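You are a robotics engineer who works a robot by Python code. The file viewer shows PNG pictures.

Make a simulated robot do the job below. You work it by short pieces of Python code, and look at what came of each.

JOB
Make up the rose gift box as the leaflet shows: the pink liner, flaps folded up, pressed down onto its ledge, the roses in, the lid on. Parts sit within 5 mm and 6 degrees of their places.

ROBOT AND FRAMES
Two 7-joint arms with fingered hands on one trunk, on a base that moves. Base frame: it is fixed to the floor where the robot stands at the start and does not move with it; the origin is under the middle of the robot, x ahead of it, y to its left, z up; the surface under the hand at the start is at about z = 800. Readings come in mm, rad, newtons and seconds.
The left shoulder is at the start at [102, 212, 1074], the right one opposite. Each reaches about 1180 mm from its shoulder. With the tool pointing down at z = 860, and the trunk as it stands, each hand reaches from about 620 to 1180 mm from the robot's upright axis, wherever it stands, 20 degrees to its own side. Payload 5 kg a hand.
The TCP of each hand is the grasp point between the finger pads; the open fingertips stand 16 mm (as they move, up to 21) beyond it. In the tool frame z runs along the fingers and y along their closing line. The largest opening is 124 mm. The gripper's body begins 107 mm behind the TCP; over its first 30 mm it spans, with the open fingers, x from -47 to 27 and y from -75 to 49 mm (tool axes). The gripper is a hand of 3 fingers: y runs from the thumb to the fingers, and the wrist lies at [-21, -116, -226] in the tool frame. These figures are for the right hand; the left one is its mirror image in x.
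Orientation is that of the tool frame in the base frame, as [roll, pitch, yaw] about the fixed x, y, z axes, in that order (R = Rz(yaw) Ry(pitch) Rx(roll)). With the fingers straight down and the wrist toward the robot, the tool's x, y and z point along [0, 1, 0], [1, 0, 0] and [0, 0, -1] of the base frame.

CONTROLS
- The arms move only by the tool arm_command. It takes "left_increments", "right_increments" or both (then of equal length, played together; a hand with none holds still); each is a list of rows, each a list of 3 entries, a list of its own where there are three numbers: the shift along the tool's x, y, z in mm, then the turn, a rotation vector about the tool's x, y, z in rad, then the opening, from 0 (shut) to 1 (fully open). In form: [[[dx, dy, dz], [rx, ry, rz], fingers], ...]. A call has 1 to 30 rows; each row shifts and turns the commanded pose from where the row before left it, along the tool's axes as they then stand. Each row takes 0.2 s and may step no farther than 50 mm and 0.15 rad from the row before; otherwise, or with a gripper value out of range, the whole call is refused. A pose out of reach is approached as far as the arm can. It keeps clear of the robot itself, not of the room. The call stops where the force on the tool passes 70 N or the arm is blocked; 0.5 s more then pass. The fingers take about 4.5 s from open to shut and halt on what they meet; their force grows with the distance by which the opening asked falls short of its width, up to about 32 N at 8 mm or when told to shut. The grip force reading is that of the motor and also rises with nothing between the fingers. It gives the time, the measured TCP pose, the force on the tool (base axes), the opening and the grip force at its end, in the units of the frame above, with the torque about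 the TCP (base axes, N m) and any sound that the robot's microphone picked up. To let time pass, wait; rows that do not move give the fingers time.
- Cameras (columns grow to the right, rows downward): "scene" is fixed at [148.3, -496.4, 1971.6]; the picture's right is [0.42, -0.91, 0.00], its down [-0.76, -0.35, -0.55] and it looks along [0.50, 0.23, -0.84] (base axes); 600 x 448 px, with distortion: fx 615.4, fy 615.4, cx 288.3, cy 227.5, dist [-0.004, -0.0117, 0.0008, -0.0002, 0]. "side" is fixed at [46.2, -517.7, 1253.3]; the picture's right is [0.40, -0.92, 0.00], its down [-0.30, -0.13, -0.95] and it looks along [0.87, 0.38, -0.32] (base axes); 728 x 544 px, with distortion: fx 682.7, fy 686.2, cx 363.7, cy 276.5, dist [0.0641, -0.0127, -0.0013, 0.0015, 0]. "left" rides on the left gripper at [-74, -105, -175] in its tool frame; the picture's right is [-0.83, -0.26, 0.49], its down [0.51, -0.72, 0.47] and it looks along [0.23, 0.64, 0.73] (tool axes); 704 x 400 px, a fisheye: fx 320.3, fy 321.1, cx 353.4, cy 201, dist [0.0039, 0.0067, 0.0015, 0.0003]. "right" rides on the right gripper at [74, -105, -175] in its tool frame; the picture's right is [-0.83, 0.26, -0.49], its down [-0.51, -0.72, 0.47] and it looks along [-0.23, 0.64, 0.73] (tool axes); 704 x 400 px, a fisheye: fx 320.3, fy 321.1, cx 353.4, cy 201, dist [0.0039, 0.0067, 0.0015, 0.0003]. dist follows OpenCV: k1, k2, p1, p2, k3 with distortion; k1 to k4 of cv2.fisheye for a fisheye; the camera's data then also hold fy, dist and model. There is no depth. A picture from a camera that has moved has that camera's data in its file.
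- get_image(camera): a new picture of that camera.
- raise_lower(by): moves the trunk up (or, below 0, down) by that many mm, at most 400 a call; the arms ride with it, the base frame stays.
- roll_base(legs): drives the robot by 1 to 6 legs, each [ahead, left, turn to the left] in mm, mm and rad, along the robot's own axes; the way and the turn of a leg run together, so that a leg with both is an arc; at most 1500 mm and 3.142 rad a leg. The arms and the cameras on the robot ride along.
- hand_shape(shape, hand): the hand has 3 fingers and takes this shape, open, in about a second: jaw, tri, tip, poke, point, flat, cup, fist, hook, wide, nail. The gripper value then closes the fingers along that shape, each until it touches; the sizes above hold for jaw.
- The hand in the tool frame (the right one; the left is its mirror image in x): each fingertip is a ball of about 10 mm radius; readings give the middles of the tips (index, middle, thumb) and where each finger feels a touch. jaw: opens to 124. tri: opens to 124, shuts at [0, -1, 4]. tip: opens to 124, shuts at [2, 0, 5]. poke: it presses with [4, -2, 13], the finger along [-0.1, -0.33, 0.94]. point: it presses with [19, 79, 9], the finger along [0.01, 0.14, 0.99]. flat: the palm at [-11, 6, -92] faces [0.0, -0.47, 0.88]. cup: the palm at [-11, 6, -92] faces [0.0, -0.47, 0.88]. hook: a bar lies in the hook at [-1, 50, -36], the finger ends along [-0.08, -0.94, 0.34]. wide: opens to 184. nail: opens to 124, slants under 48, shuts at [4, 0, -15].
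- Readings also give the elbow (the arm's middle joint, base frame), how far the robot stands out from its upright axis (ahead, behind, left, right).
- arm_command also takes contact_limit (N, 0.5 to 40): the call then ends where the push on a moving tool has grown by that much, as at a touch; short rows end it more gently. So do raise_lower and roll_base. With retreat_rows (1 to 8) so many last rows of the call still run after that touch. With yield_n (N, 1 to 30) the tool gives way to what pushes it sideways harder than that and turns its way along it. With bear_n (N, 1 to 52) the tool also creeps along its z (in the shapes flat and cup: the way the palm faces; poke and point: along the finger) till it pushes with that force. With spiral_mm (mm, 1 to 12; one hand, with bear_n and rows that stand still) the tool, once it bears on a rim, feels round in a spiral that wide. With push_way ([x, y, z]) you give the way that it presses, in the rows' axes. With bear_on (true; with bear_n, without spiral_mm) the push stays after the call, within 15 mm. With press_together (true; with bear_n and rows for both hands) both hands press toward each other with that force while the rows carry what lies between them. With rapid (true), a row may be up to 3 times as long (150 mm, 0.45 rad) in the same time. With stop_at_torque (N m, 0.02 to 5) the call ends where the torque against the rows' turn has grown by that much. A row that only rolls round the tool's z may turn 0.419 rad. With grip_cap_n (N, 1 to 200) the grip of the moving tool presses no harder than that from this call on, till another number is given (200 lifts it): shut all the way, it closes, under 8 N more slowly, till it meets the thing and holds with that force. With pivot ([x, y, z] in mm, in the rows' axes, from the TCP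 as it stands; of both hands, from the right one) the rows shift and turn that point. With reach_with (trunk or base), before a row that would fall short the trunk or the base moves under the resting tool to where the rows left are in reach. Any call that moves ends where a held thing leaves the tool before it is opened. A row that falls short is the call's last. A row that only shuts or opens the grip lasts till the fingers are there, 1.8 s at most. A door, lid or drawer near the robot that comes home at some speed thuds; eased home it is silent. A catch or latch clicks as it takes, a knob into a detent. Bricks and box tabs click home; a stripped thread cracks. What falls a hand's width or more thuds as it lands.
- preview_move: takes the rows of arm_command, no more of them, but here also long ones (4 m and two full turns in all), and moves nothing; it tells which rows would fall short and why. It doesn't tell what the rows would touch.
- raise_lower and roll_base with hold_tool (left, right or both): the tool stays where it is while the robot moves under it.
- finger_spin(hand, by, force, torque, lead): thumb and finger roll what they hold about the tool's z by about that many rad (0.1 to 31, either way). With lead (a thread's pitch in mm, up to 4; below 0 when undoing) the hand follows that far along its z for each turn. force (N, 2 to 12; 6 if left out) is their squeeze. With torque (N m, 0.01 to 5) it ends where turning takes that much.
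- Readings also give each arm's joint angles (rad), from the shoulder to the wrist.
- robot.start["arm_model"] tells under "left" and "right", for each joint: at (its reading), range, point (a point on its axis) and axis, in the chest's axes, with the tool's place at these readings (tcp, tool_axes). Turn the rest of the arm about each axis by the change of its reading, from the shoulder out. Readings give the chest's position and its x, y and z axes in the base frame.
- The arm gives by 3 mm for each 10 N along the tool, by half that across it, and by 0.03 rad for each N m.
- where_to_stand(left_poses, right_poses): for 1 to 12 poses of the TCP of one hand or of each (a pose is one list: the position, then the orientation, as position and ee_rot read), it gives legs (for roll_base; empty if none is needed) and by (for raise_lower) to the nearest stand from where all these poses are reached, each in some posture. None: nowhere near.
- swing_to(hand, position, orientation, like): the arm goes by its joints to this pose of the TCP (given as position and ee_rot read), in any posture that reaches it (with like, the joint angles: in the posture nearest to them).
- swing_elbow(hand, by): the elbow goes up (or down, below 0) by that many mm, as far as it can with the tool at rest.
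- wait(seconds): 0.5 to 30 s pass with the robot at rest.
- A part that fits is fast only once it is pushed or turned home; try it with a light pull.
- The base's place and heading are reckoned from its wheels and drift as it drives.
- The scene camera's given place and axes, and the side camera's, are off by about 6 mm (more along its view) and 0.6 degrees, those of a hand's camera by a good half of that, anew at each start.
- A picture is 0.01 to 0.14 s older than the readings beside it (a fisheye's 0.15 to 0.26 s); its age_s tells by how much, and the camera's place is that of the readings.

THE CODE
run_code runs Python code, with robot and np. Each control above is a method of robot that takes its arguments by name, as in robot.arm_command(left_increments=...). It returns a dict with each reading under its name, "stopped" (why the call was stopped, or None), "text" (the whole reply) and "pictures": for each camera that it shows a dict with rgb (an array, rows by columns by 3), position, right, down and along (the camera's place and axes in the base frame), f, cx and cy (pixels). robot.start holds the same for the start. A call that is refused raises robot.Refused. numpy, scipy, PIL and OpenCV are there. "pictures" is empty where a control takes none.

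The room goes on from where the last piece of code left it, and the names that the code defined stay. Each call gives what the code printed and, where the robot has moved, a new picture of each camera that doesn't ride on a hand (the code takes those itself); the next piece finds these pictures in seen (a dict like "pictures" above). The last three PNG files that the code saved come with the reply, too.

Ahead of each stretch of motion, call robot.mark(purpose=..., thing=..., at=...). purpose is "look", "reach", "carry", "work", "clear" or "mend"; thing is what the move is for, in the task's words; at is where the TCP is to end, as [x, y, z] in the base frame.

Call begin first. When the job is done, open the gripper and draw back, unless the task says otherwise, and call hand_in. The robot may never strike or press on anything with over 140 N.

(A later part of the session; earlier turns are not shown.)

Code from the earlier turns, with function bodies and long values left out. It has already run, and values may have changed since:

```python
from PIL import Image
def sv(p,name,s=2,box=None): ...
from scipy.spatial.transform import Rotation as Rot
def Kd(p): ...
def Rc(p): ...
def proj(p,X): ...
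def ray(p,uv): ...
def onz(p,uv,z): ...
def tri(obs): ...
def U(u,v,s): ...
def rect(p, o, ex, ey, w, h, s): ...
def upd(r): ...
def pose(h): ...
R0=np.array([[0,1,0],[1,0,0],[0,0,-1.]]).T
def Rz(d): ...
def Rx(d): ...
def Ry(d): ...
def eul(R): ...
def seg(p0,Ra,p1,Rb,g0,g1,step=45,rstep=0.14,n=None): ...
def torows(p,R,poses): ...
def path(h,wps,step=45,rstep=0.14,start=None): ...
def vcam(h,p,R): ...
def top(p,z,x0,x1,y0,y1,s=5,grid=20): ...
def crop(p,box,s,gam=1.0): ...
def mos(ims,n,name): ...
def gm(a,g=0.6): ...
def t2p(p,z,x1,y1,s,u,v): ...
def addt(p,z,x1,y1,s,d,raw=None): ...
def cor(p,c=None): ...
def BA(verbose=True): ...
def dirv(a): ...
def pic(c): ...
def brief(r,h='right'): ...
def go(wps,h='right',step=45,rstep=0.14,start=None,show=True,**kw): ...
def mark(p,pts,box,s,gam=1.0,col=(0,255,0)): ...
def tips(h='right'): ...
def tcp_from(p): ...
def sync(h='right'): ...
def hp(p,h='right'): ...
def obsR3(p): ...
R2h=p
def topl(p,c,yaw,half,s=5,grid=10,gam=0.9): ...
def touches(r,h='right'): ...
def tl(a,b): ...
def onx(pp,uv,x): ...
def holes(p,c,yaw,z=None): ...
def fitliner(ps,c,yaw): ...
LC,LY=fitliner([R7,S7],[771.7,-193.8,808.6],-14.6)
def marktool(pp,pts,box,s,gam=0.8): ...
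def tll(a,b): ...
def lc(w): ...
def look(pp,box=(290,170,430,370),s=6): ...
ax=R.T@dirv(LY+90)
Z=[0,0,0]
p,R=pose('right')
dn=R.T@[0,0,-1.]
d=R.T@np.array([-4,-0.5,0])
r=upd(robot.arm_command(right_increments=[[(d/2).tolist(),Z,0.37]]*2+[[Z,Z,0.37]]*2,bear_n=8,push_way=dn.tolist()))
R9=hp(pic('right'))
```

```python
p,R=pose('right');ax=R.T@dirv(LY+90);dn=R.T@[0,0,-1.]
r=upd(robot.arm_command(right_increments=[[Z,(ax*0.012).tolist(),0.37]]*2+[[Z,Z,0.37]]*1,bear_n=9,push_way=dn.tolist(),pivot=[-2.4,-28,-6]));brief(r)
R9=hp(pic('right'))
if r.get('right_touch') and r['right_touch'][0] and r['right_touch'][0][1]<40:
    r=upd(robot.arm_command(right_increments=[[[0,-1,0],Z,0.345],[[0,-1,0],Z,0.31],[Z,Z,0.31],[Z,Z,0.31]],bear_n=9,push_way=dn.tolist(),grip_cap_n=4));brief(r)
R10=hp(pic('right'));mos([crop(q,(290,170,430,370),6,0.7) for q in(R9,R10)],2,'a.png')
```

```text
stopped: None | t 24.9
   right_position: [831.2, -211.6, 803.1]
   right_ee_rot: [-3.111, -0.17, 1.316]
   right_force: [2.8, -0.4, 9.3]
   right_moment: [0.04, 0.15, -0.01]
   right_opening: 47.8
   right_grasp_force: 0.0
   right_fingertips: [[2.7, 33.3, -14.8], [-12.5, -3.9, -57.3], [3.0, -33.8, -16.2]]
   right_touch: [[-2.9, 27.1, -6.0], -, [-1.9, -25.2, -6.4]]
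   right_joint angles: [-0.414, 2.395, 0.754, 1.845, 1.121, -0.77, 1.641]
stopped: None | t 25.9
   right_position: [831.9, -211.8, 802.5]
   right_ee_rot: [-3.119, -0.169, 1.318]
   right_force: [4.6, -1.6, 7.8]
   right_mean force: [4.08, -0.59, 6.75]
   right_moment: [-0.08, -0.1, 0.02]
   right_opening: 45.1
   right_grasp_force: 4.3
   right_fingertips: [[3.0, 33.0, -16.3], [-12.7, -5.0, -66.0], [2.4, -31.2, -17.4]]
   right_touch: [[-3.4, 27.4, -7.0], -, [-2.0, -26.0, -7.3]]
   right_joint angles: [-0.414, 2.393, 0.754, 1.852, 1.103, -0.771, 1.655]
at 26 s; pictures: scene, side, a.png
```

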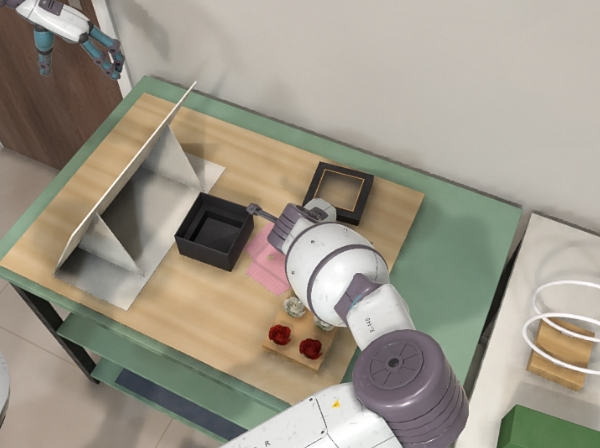

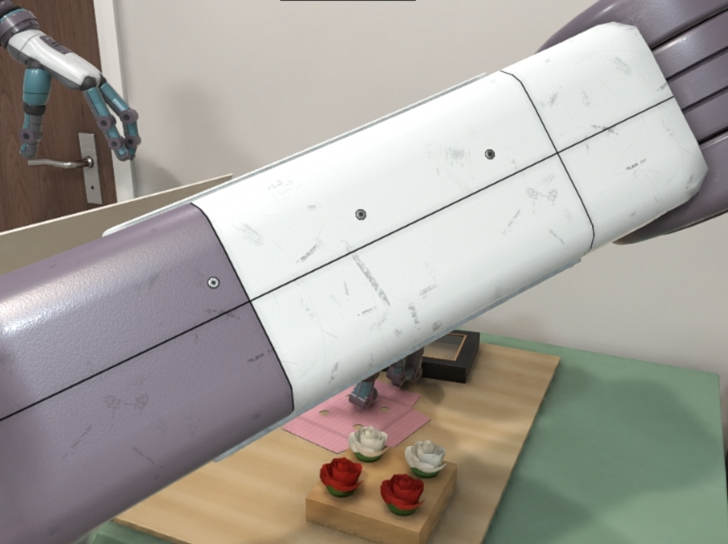

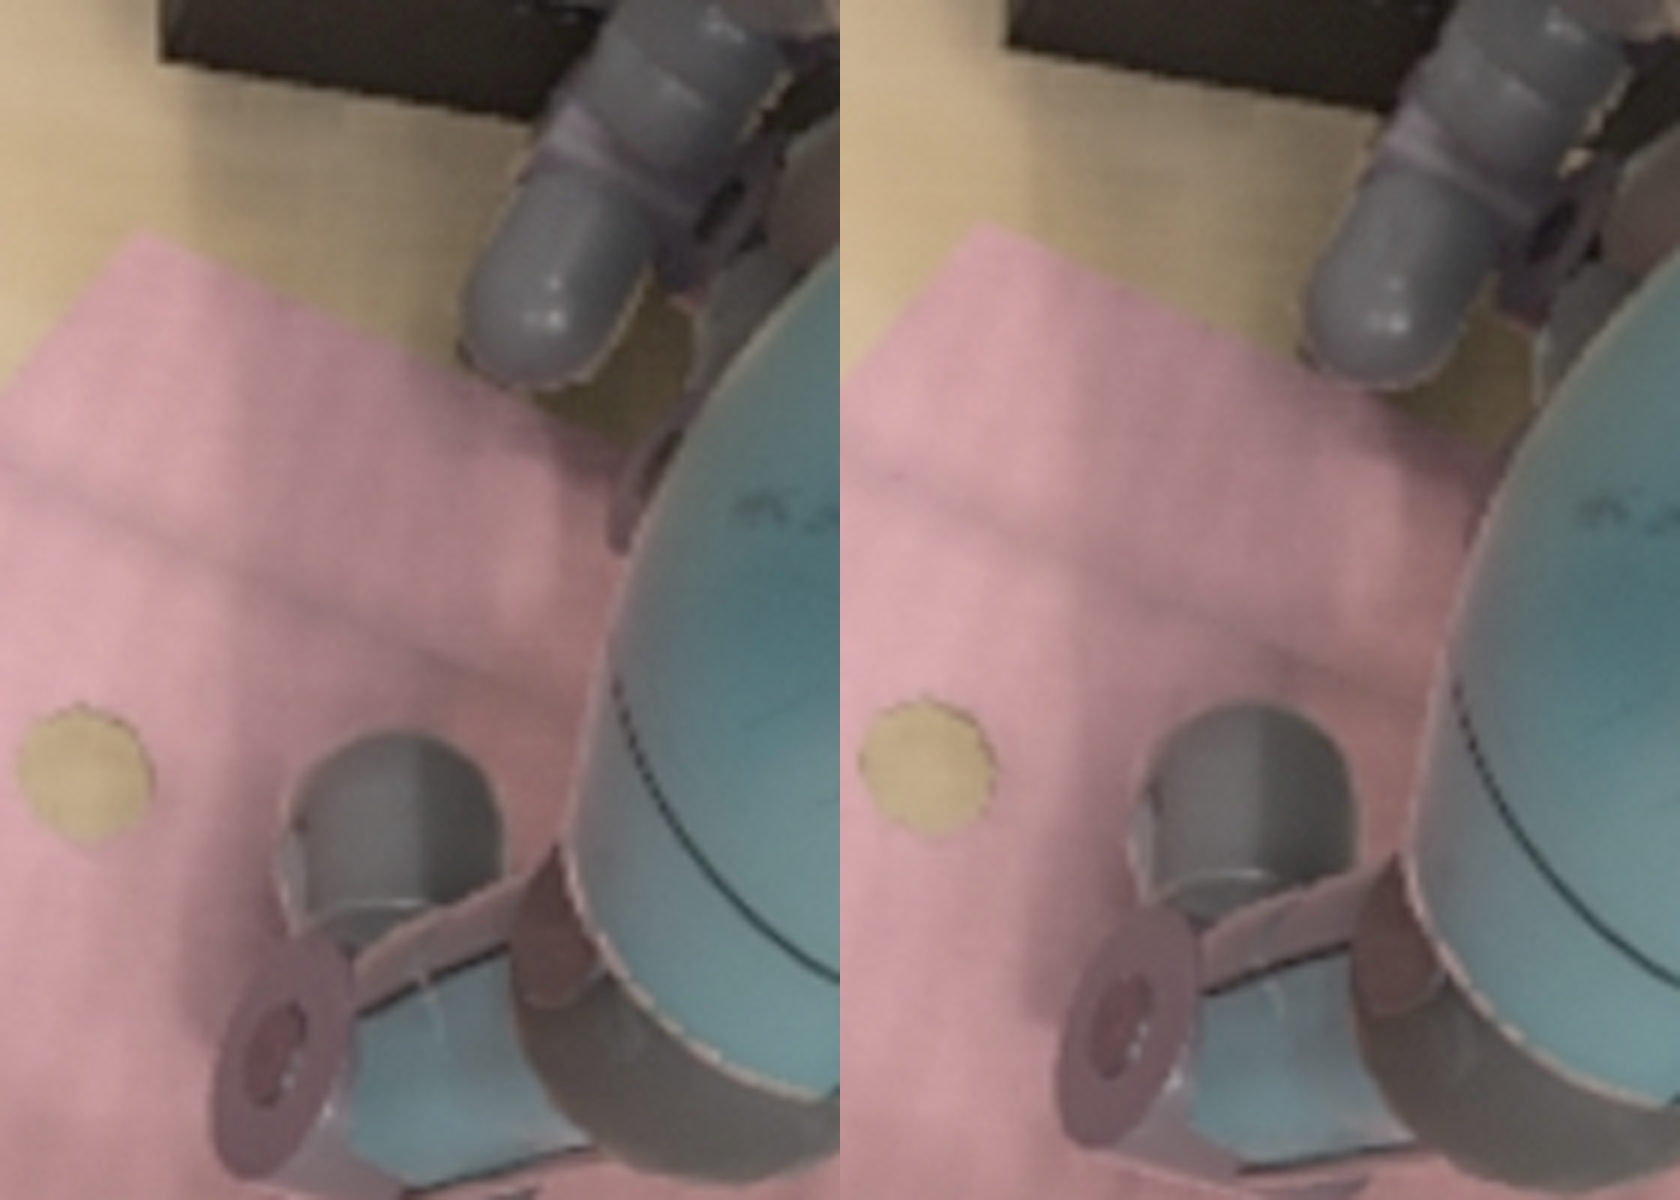

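```python
p,R=pose('right');ax=R.T@dirv(LY+90);dn=R.T@[0,0,-1.]
rows=[[Z,(ax*-0.015).tolist(),0.29]]*4+[[Z,(ax*-0.03).tolist(),0.29]]*5
r=upd(robot.arm_command(right_increments=rows,bear_n=9,push_way=dn.tolist(),pivot=[-2.2,-26,-6.8]));brief(r)
R11=hp(pic('right'));D11=pic('side');mos([crop(R11,(270,170,430,370),5,0.7),crop(D11,(320,340,460,450),7,0.7)],2,'a.png')
```

```text
stopped: None | t 28.1
   right_position: [830.5, -211.8, 807.3]
   right_ee_rot: [2.974, -0.168, 1.349]
   right_force: [1.7, -1.9, 12.1]
   right_moment: [0.1, 0.51, 0.04]
   right_opening: 44.2
   right_grasp_force: 3.9
   right_fingertips: [[3.2, 32.4, -13.9], [-12.7, -5.0, -66.0], [3.2, -30.0, -19.4]]
   right_touch: [[-3.5, 27.6, -5.8], -, [-3.0, -31.5, -7.6]]
   right_joint angles: [-0.447, 2.349, 0.778, 1.955, 0.745, -0.859, 1.89]
at 28 s; pictures: scene, side, a.png
```

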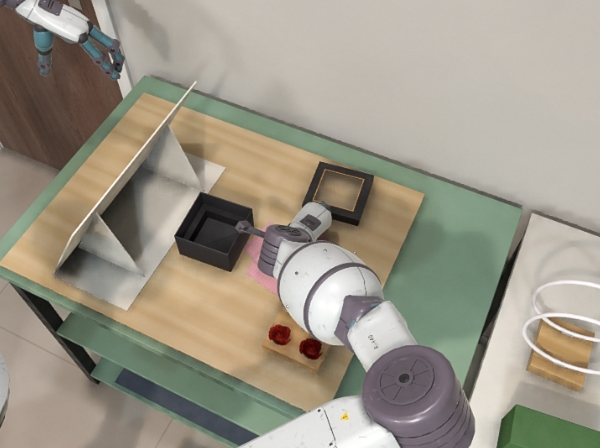

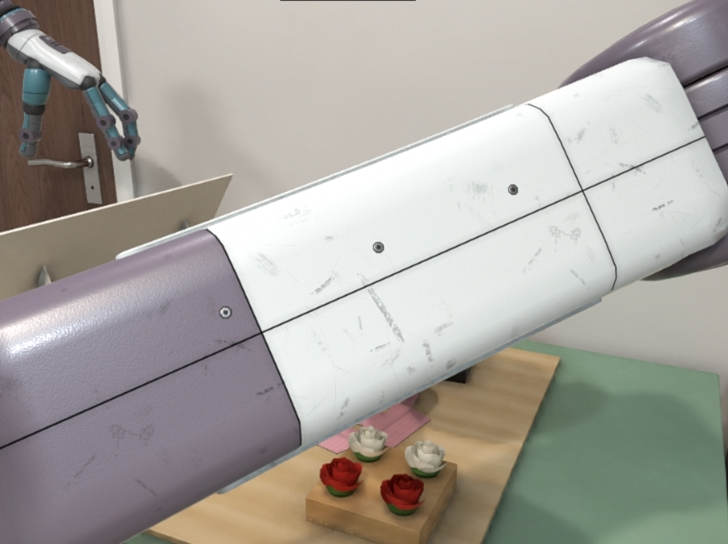

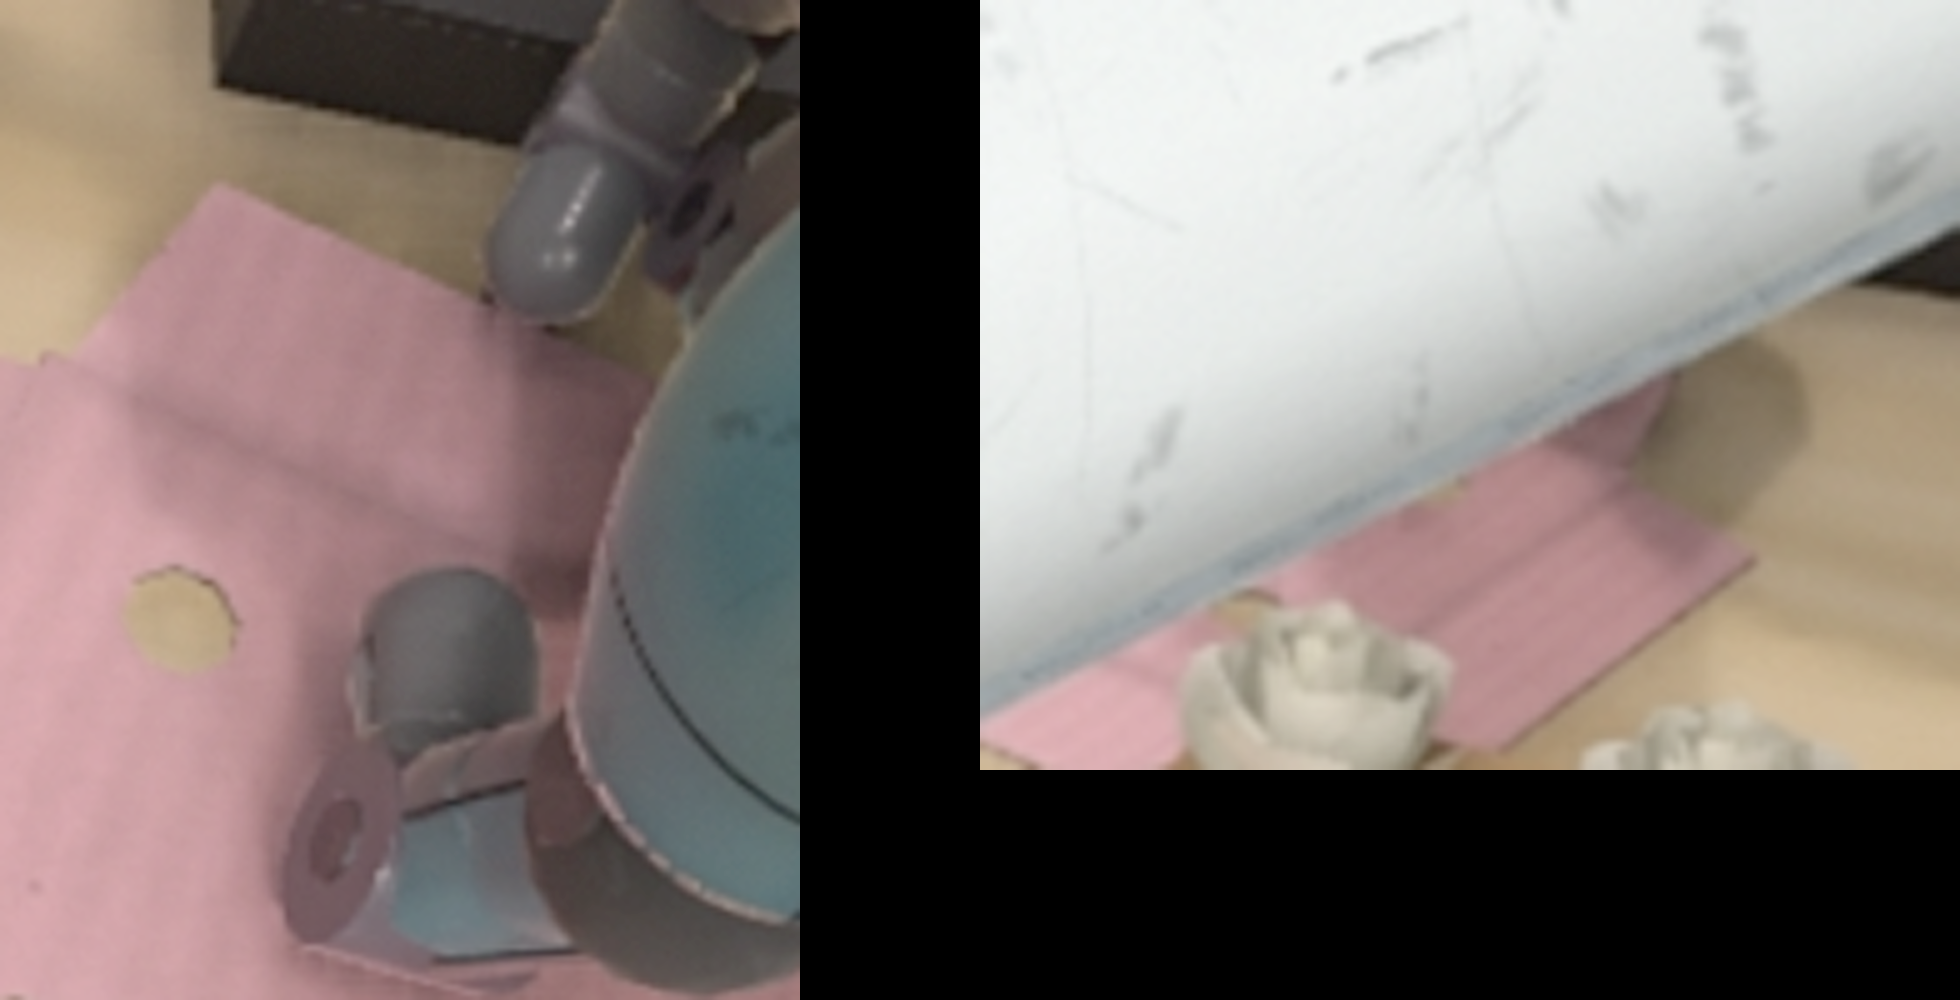

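```python
p,R=pose('right');ax=R.T@dirv(LY+90);dn=(R@Rot.from_rotvec(ax*-0.16).as_matrix()).T@[0,0,-1.]
rows=[[Z,(ax*-0.04).tolist(),0.27]]*8
r=upd(robot.arm_command(right_increments=rows,bear_n=8,push_way=dn.tolist(),pivot=[0,-33,-8]));brief(r)
R12=hp(pic('right'));S12=pic('scene');mos([crop(R12,(230,150,430,370),5,0.7),crop(S12,(230,190,350,310),7,0.7)],2,'a.png')
```

```text
stopped: stopped in row 3 (right hand): the held thing left the tool; the commanded pose is now the measured one | t 29.2
   right_position: [830.6, -211.0, 810.0]
   right_ee_rot: [2.917, -0.163, 1.359]
   right_force: [-0.9, 0.7, 3.6]
   right_moment: [0.03, 0.18, 0.04]
   right_opening: 35.4
   right_grasp_force: 4.0
   right_fingertips: [[4.0, 27.2, -15.0], [-12.7, -5.0, -66.0], [2.3, -28.8, -17.0]]
   right_touch: [-, -, [-2.5, -55.5, -12.1]]
   right_joint angles: [-0.456, 2.339, 0.785, 1.984, 0.654, -0.899, 1.941]
   stopped in row 3 (right hand): the held thing left the tool; the commanded pose is now the measured one
at 29 s; pictures: scene, side, a.png
```

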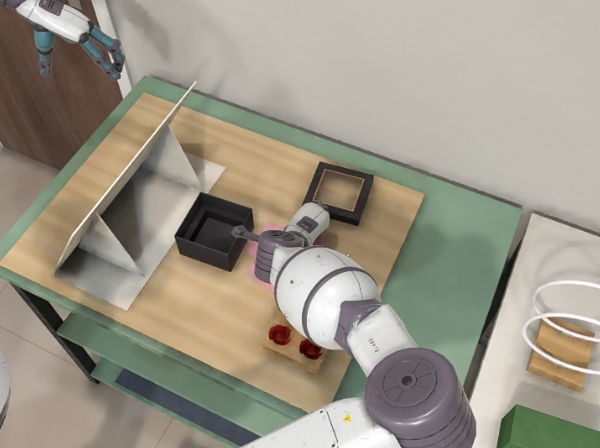

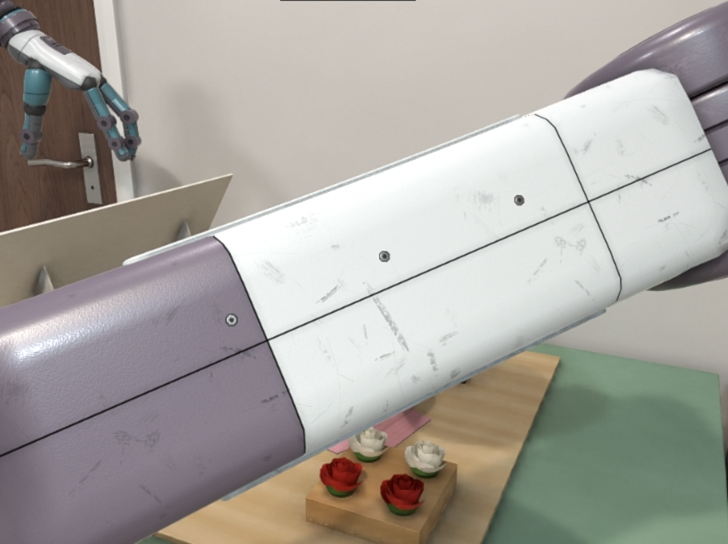

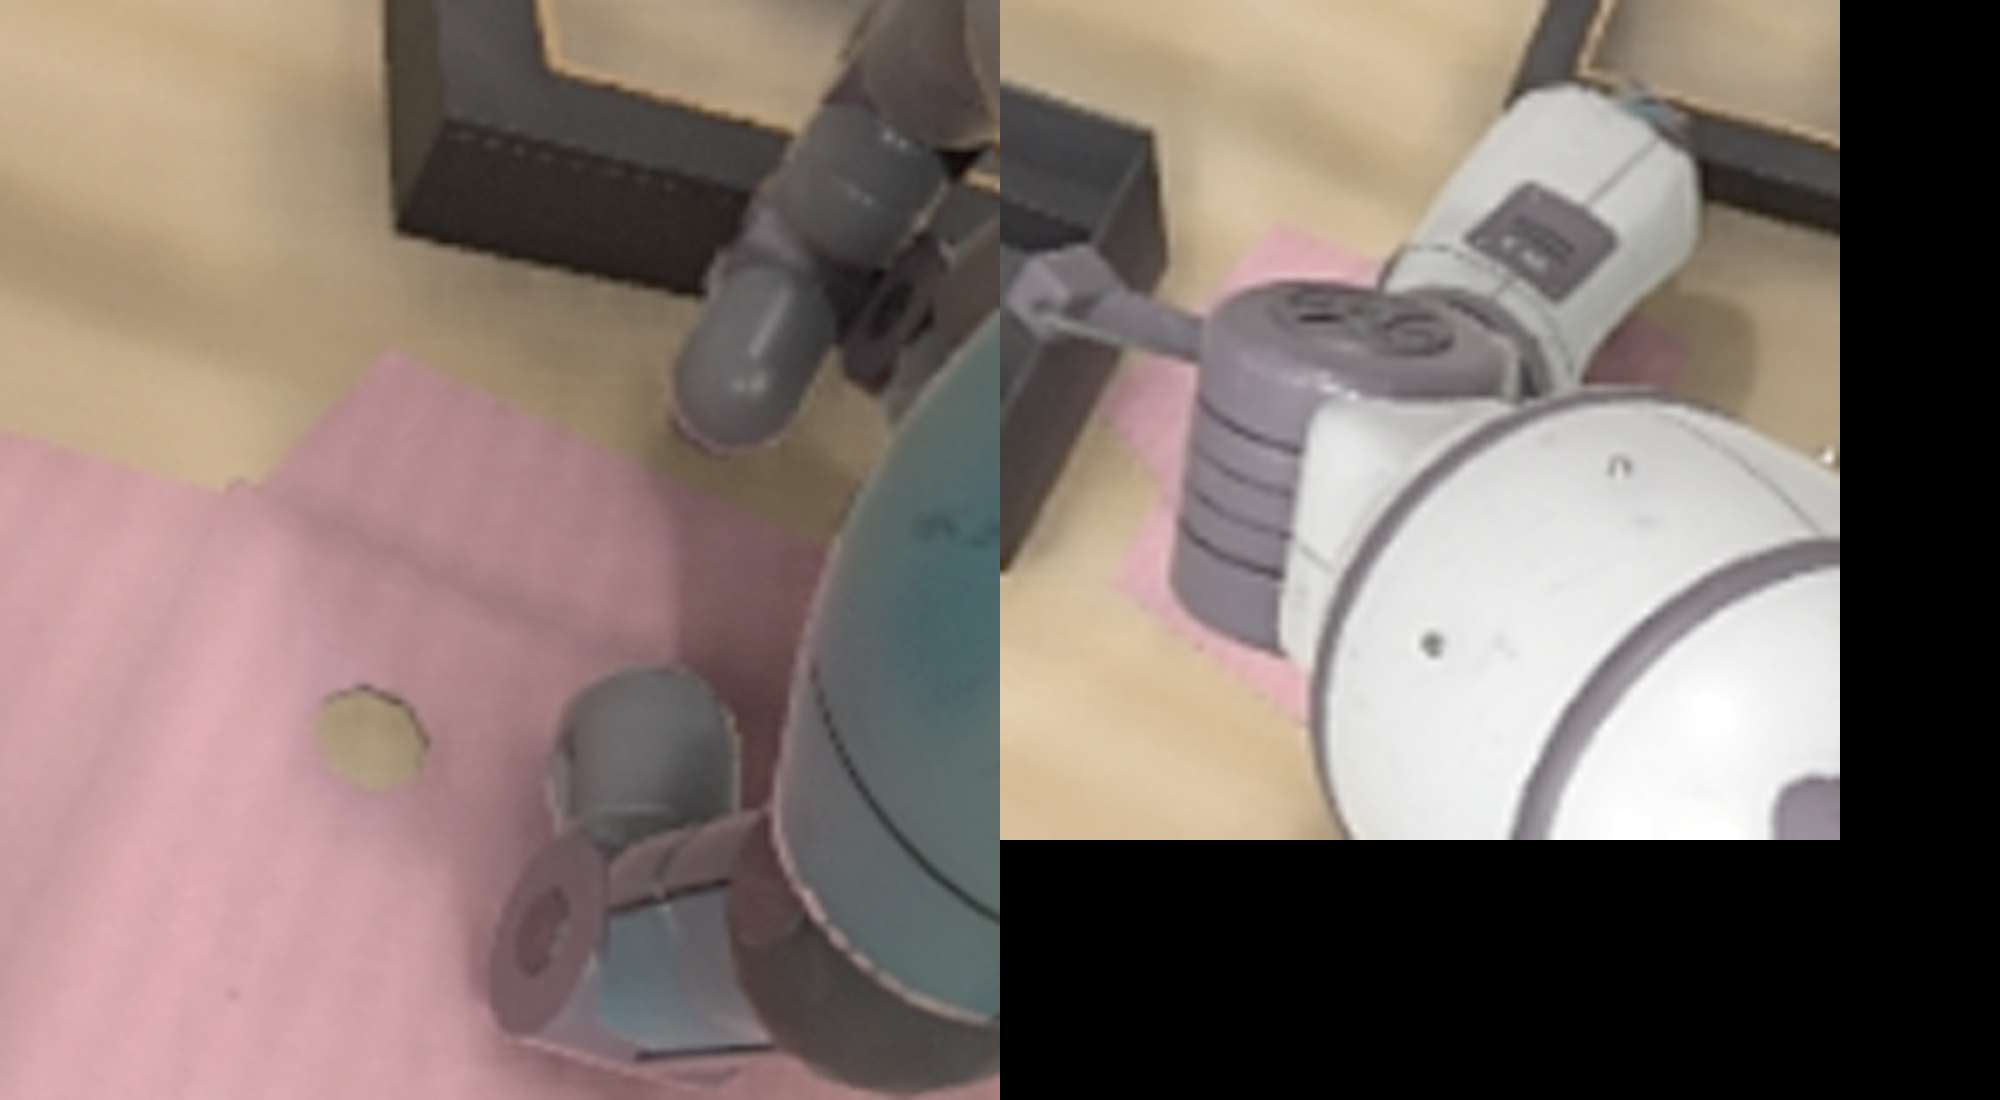

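```python
def flap_pts(c,yaw,k,phi):
    n=dirv(yaw+90*k);t=dirv(yaw+90*k+90);c=np.array(c,float);a=np.radians(phi)
    e=c+(56+34*np.cos(a))*n+np.array([0,0,34*np.sin(a)])
    return [e+45*t,e-45*t]
ims=[]
for q in(R10,R11,R12):
    c,y=fitliner([q],LC,LY);print(c,y)
    im=topl(q,LC+40*dirv(LY),LY,80,4)
    ims.append(im)
ims.append(topl(S12,LC+40*dirv(LY),LY,80,4))
mos(ims,2,'a.png')
for q in(R10,R11,R12): print(lc(cor(q)['position']))
```

```text
[[ 28.45  27.7  152.25]]
[ 771.57 -195.03  808.6 ] -14.458844301831789
[[ 28.35  27.5  151.75]
 [-28.44  27.62 134.06]]
[ 771.14 -195.07  808.6 ] -14.577391151216395
[[ 25.92  28.45 141.12]
 [-29.68  28.51 123.56]]
[ 769.62 -193.72  808.6 ] -14.520559901891902
[-36.07  43.95 988.6 ]
[-70.34  43.39 971.78]
[-79.52  44.59 966.65]
at 29 s; pictures: a.png
```

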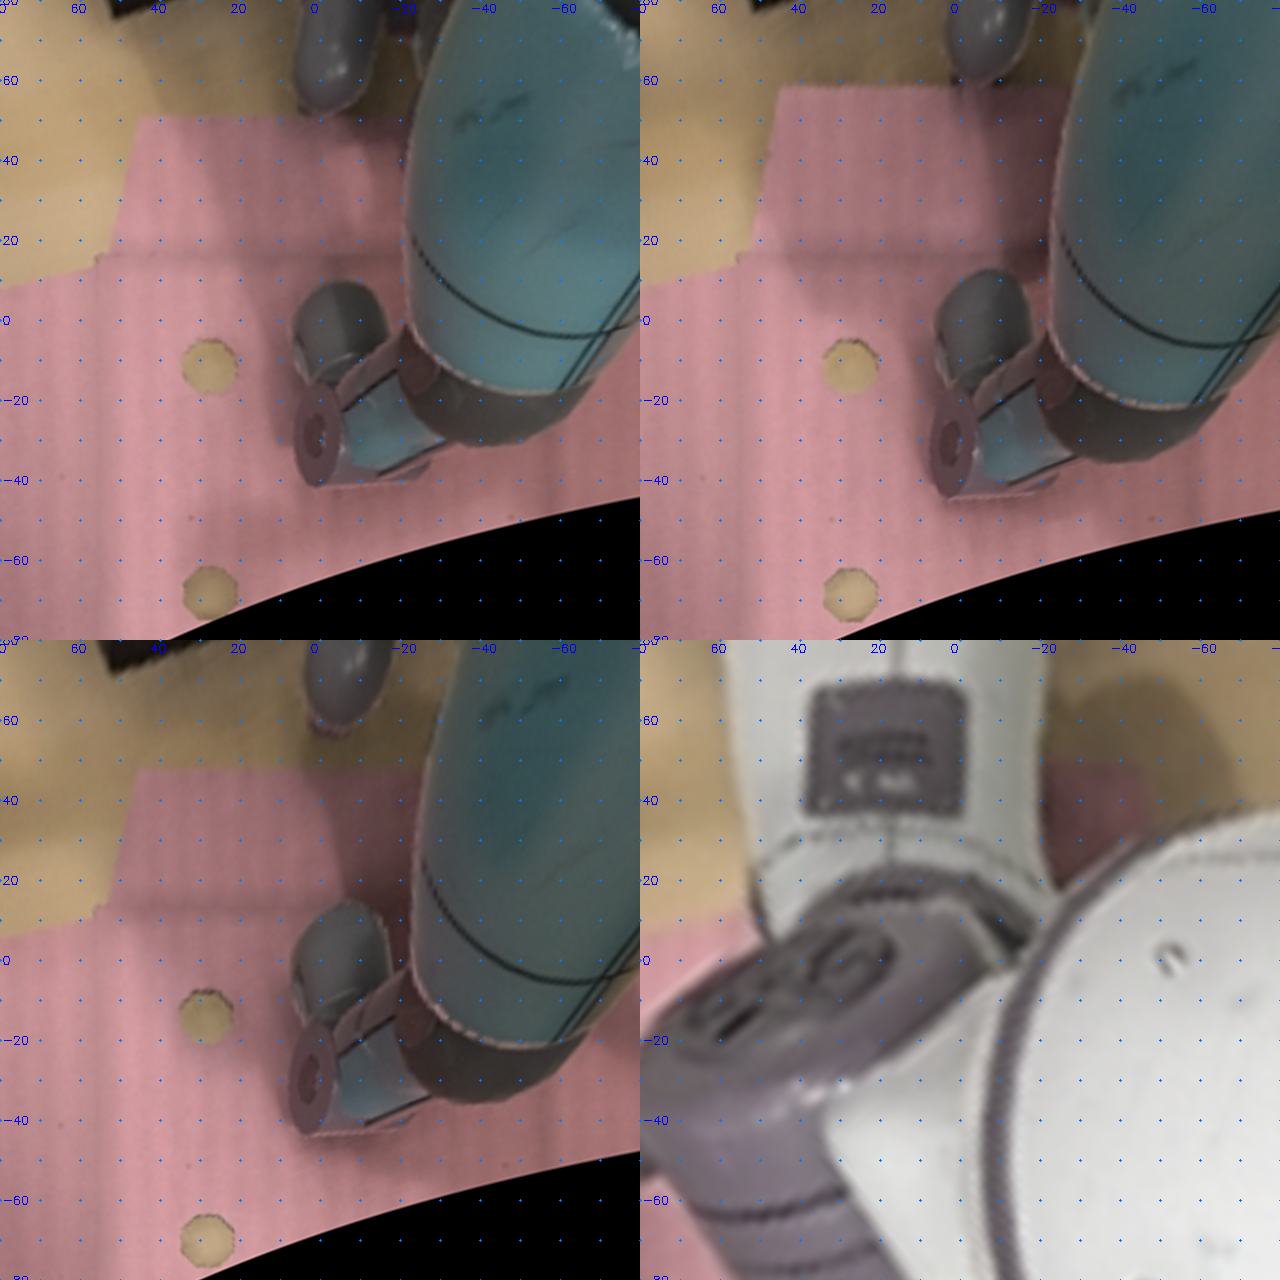

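```python
LC,LY=fitliner([R12],LC,LY)
Yc=LY+45;Rcc=Rz(Yc)@R0@Ry(6)
pc=LC-3*dirv(Yc+90);pc[2]=0
p,R=pose('right')
robot.mark(purpose='reach',thing='pink liner',at=(pc+[0,0,810]).tolist())
r=go([(p+[-2,0,12],R,0.5),(pc+[0,0,832],Rcc,0.5)],grip_cap_n=8)
R13=hp(pic('right'));S13=pic('scene')
mos([crop(R13,(230,150,430,390),5,0.7),crop(S13,(230,190,350,310),7,0.7)],2,'a.png')
```

```text
[[ 25.92  28.45 141.12]
 [-29.68  28.51 123.56]]
stopped: None | t 31.1
   right_position: [772.3, -197.4, 831.3]
   right_ee_rot: [3.134, -0.101, 2.1]
   right_force: [0.7, 0.4, 0.4]
   right_moment: [0.02, -0.01, 0.04]
   right_opening: 61.7
   right_grasp_force: 0.1
   right_fingertips: [[1.4, 41.2, -3.5], [-13.6, -4.0, -57.5], [1.6, -41.4, -5.0]]
   right_joint angles: [-0.243, 2.358, 0.578, 1.894, 1.749, -0.367, 0.417]
at 31 s; pictures: scene, side, a.png
```

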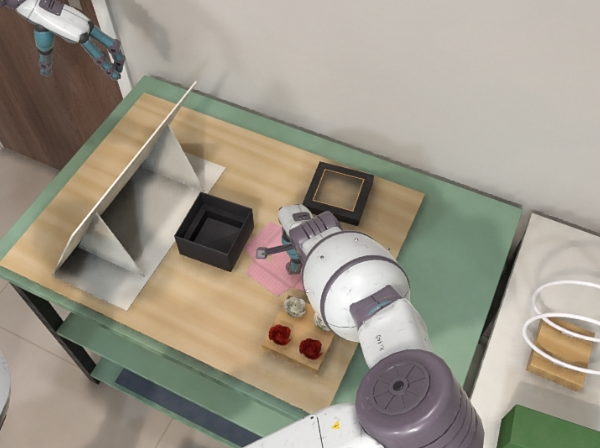

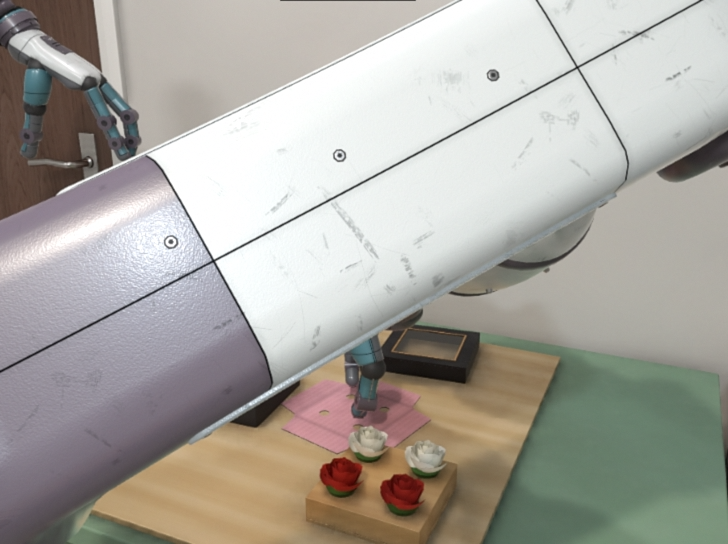

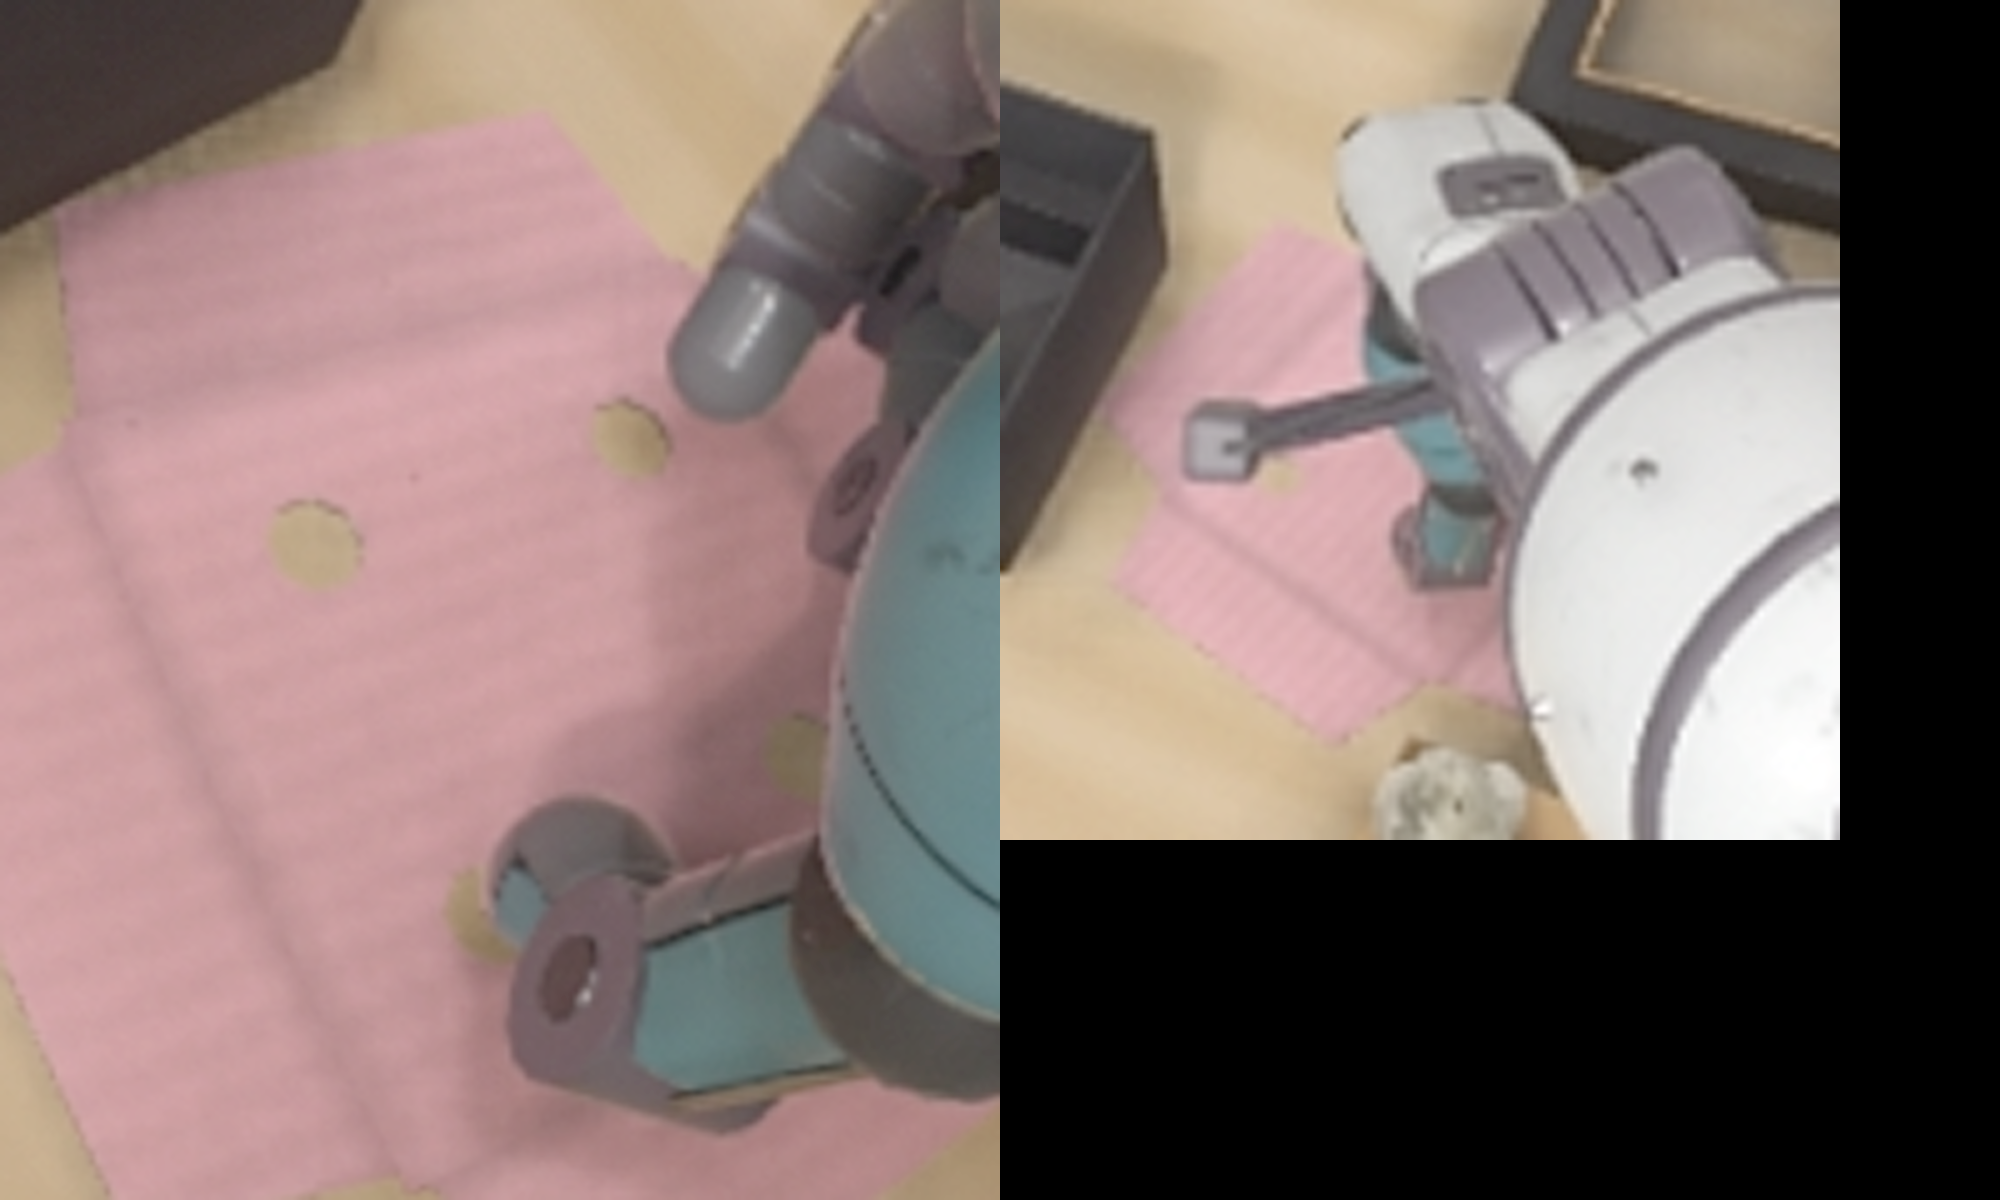

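```python
def ondist(pp,uv,c,d):
    cc=cor(pp);p,R=pp['tcp'];o=R.T@(cc['position']-p);v=R.T@ray(cc,uv)[0]
    b=np.dot(c-o,v);h=d*d-np.sum((o+b*v-c)**2)
    return [o+(b+s*np.sqrt(max(h,0)))*v-c for s in(-1,1)]
for pp,uv in((R2h,U(643,1410,6)+(230,110)),(R13,U(570,975,5)+(230,150))):
    print('thumb',ondist(pp,uv,pp['tips'][2],28.5),[onx(pp,uv,x)-pp['tips'][2] for x in (13,15,17)])
for pp,uv in((R2h,U(975,530,6)+(230,110)),(R13,U(790,262,5)+(230,150))):
    print('index',ondist(pp,uv,pp['tips'][0],21),[onx(pp,uv,x)-pp['tips'][0] for x in (2,3,4)])
c,y=fitliner([R13],LC,LY);print(c,y)
mos([marktool(R13,R13['tips'],(350,195,410,245),12),marktool(R13,R13['tips'],(315,300,390,380),10),crop(pic('side'),(335,360,395,430),12,0.7)],3,'a.png')
p,R=pose('right')
for s in(1,-1): print(R.T@(c+s*39.8*dirv(y+45)-p))
```

```text
thumb [array([  8.52, -26.12,  -7.6 ]), array([ -4.32, -17.56,  22.02])] [array([ 10.1 , -27.17, -11.25]), array([ 12.1 , -28.5 , -15.86]), array([ 14.1 , -29.83, -20.48])]
thumb [array([  7.14, -17.6 , -21.25]), array([-13.86,  -3.92,  24.59])] [array([ 11.4 , -20.38, -30.55]), array([ 13.4 , -21.68, -34.92]), array([ 15.4 , -22.99, -39.29])]
index [array([  5.49,   5.22, -19.59]), array([-1.74, 20.37, -4.81])] [array([-1.2 , 19.24, -5.91]), array([-0.2 , 17.15, -7.95]), array([  0.8 ,  15.05, -10.  ])]
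index [array([  4.18,   3.53, -20.27]), array([-3.88, 20.39, -3.18])] [array([  0.6 ,  11.02, -12.68]), array([  1.6 ,   8.93, -14.8 ]), array([  2.6 ,   6.84, -16.92])]
[[ 28.91 -28.   130.94]
 [ 28.23  27.98 152.19]
 [ 18.47 -54.73 107.25]
 [-28.11  26.7  148.94]]
[ 766.12 -198.72  808.6 ] -19.819174176714775
[-3.86 33.47 22.68]
[  3.23 -45.82  22.8 ]
at 31 s; pictures: none, as the robot has not moved
```

```python
_h=holes
def holes(p,c,yaw): return [h for h in _h(p,c,yaw) if np.abs(np.abs(h[:2])-28.15).max()<8 and h[2]>(135 if p['name']=='right' else 100)]
LC,LY=fitliner([R13],LC,LY);print(LC,LY)
mos([marktool(R13,R13['tips'],(350,195,410,245),12),marktool(R13,R13['tips'],(315,300,390,380),10),crop(pic('side'),(335,360,395,430),12,0.7)],2,'b.png')
p,R=pose('right')
ni=p+R@[1.0,41.4,8.2];nt=p+R@[2,-39.9,8.0]
for s,n in((1,ni),(-1,nt)):
    d=LC+s*39.8*dirv(LY+45)-n;print(d@dirv(LY+45),d@dirv(LY+135),d[2])
```

```text
[[ 28.23  27.98 152.19]
 [-28.11  26.7  148.94]]
[ 770.09 -194.68  808.6 ] -13.223730218906903
-2.1362419080560806 2.7425870970728417 -14.95558302784923
-0.48961752577977374 -0.3585779433767397 -14.641255368885595
at 31 s; pictures: b.png
```

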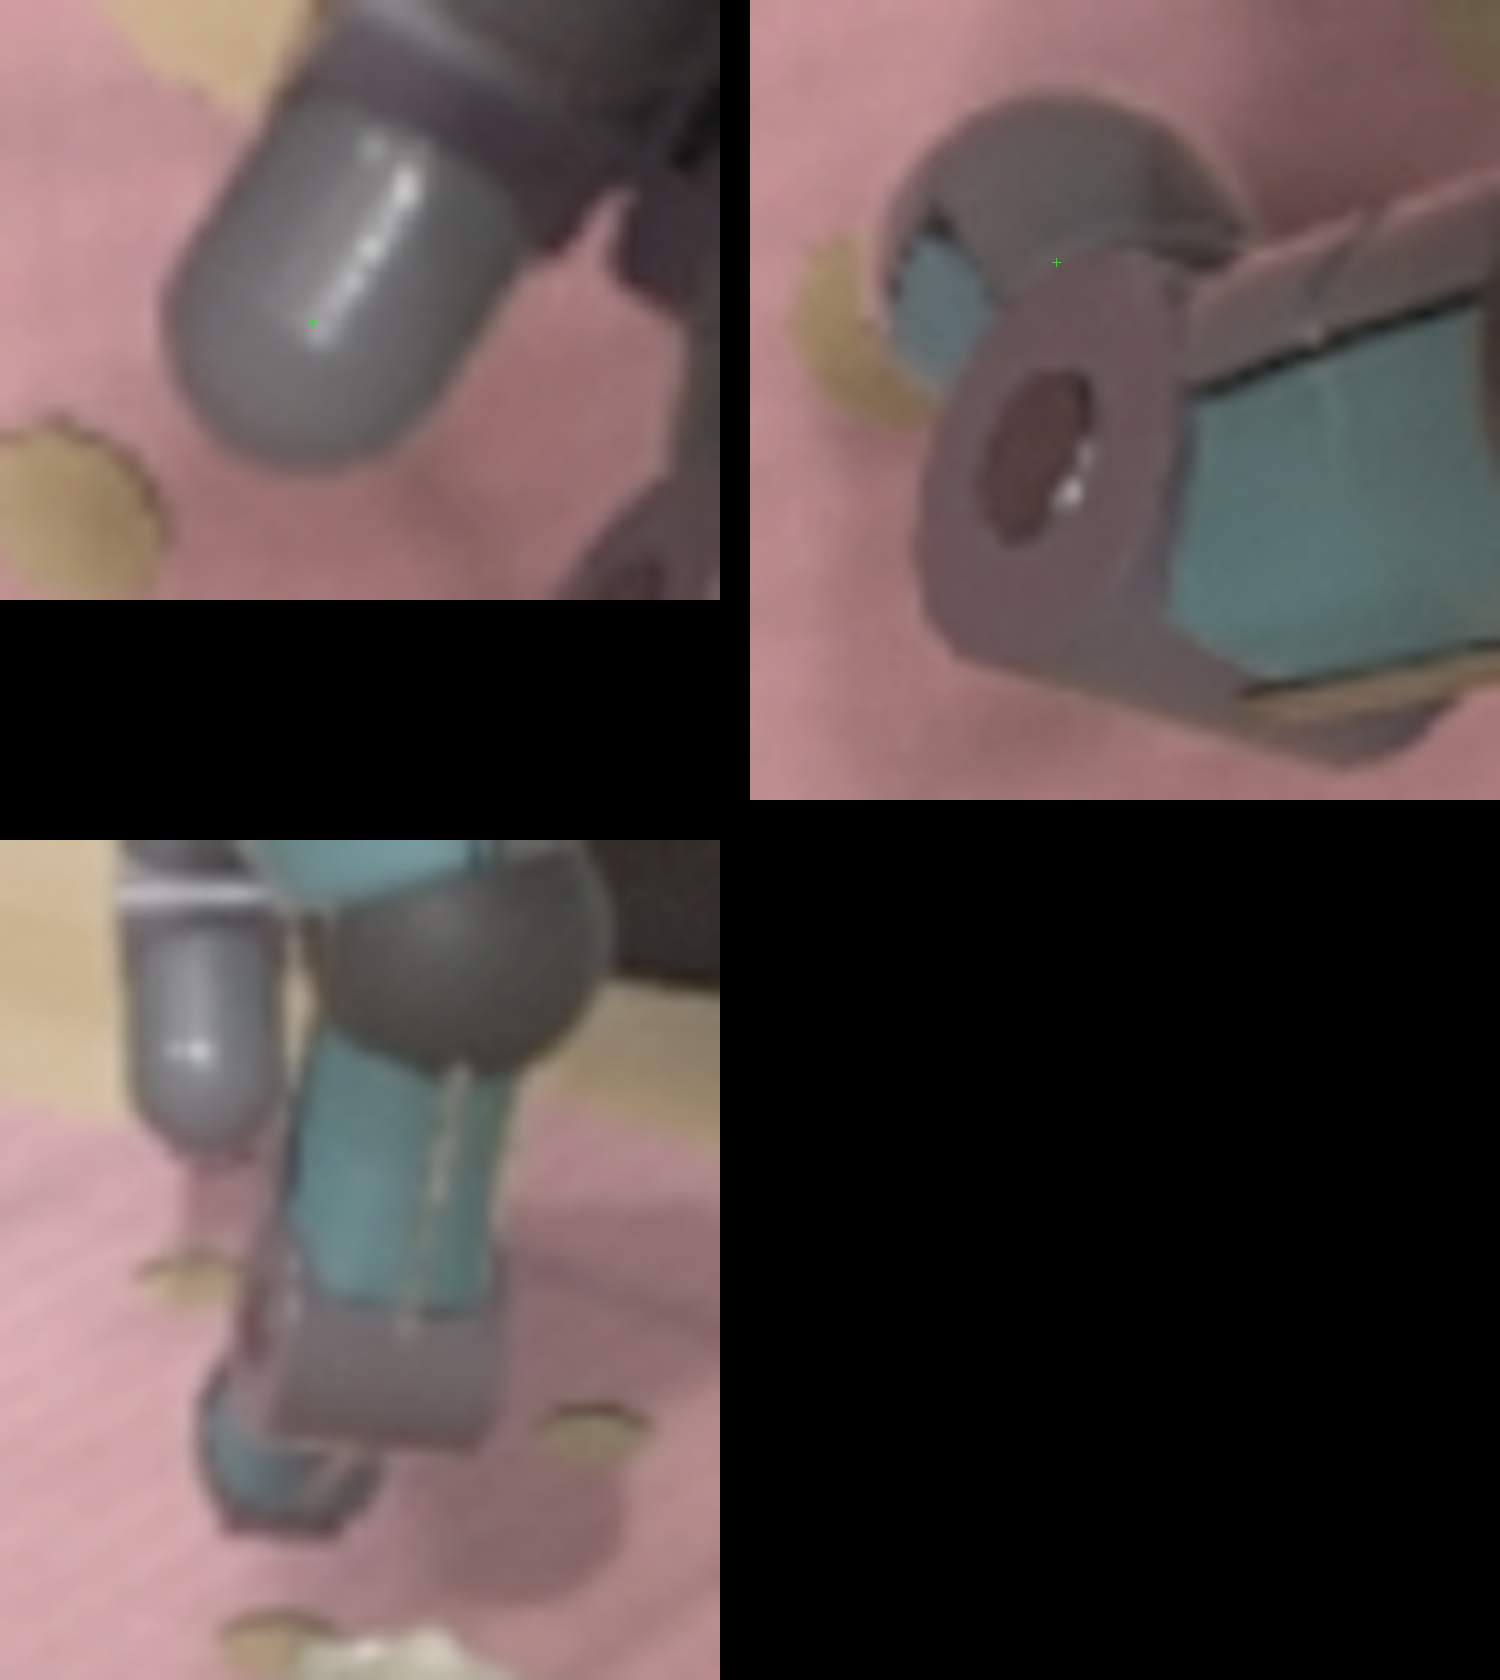

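```python
p,R=pose('right')
q=p-1.3*dirv(LY+45)+1.1*dirv(LY+135)+[0,0,-13]
r=go([(q,Rz(2.1)@R,0.5,5)])
def chk():
    global R14,D14
    R14=hp(pic('right'));D14=pic('side')
    p,R=pose('right')
    ni=p+R@[1.0,41.4,8.2];nt=p+R@[2,-39.9,8.0]
    H=[LC+s*39.8*dirv(LY+45) for s in(1,-1)]
    for h,n in zip(H,(ni,nt)):
        d=h-n;print(np.round([d@dirv(LY+45),d@dirv(LY+135),d[2]],1))
    print(holes(R14,LC,LY))
    mos([mark(R14,[ni,nt],(280,190,420,390),5,0.8),mark(D14,[ni,nt],(325,370,395,440),12,0.7)],2,'a.png')
chk()
```

```text
stopped: None | t 32.0
   right_position: [770.1, -197.4, 817.8]
   right_ee_rot: [3.135, -0.101, 2.135]
   right_force: [0.3, 0.3, -0.2]
   right_moment: [-0.02, 0.02, 0.01]
   right_opening: 61.7
   right_grasp_force: 0.0
   right_fingertips: [[1.4, 41.2, -3.5], [-13.6, -4.0, -57.5], [1.6, -41.4, -5.0]]
   right_joint angles: [-0.278, 2.342, 0.599, 1.887, 1.766, -0.365, 0.353]
[-0.2  0.1 -1.4]
[ 1.5 -0.1 -1.2]
[(np.float64(-28.776403743315512), np.float64(27.195967023172905), np.float64(140.25))]
at 32 s; pictures: scene, side, a.png
```

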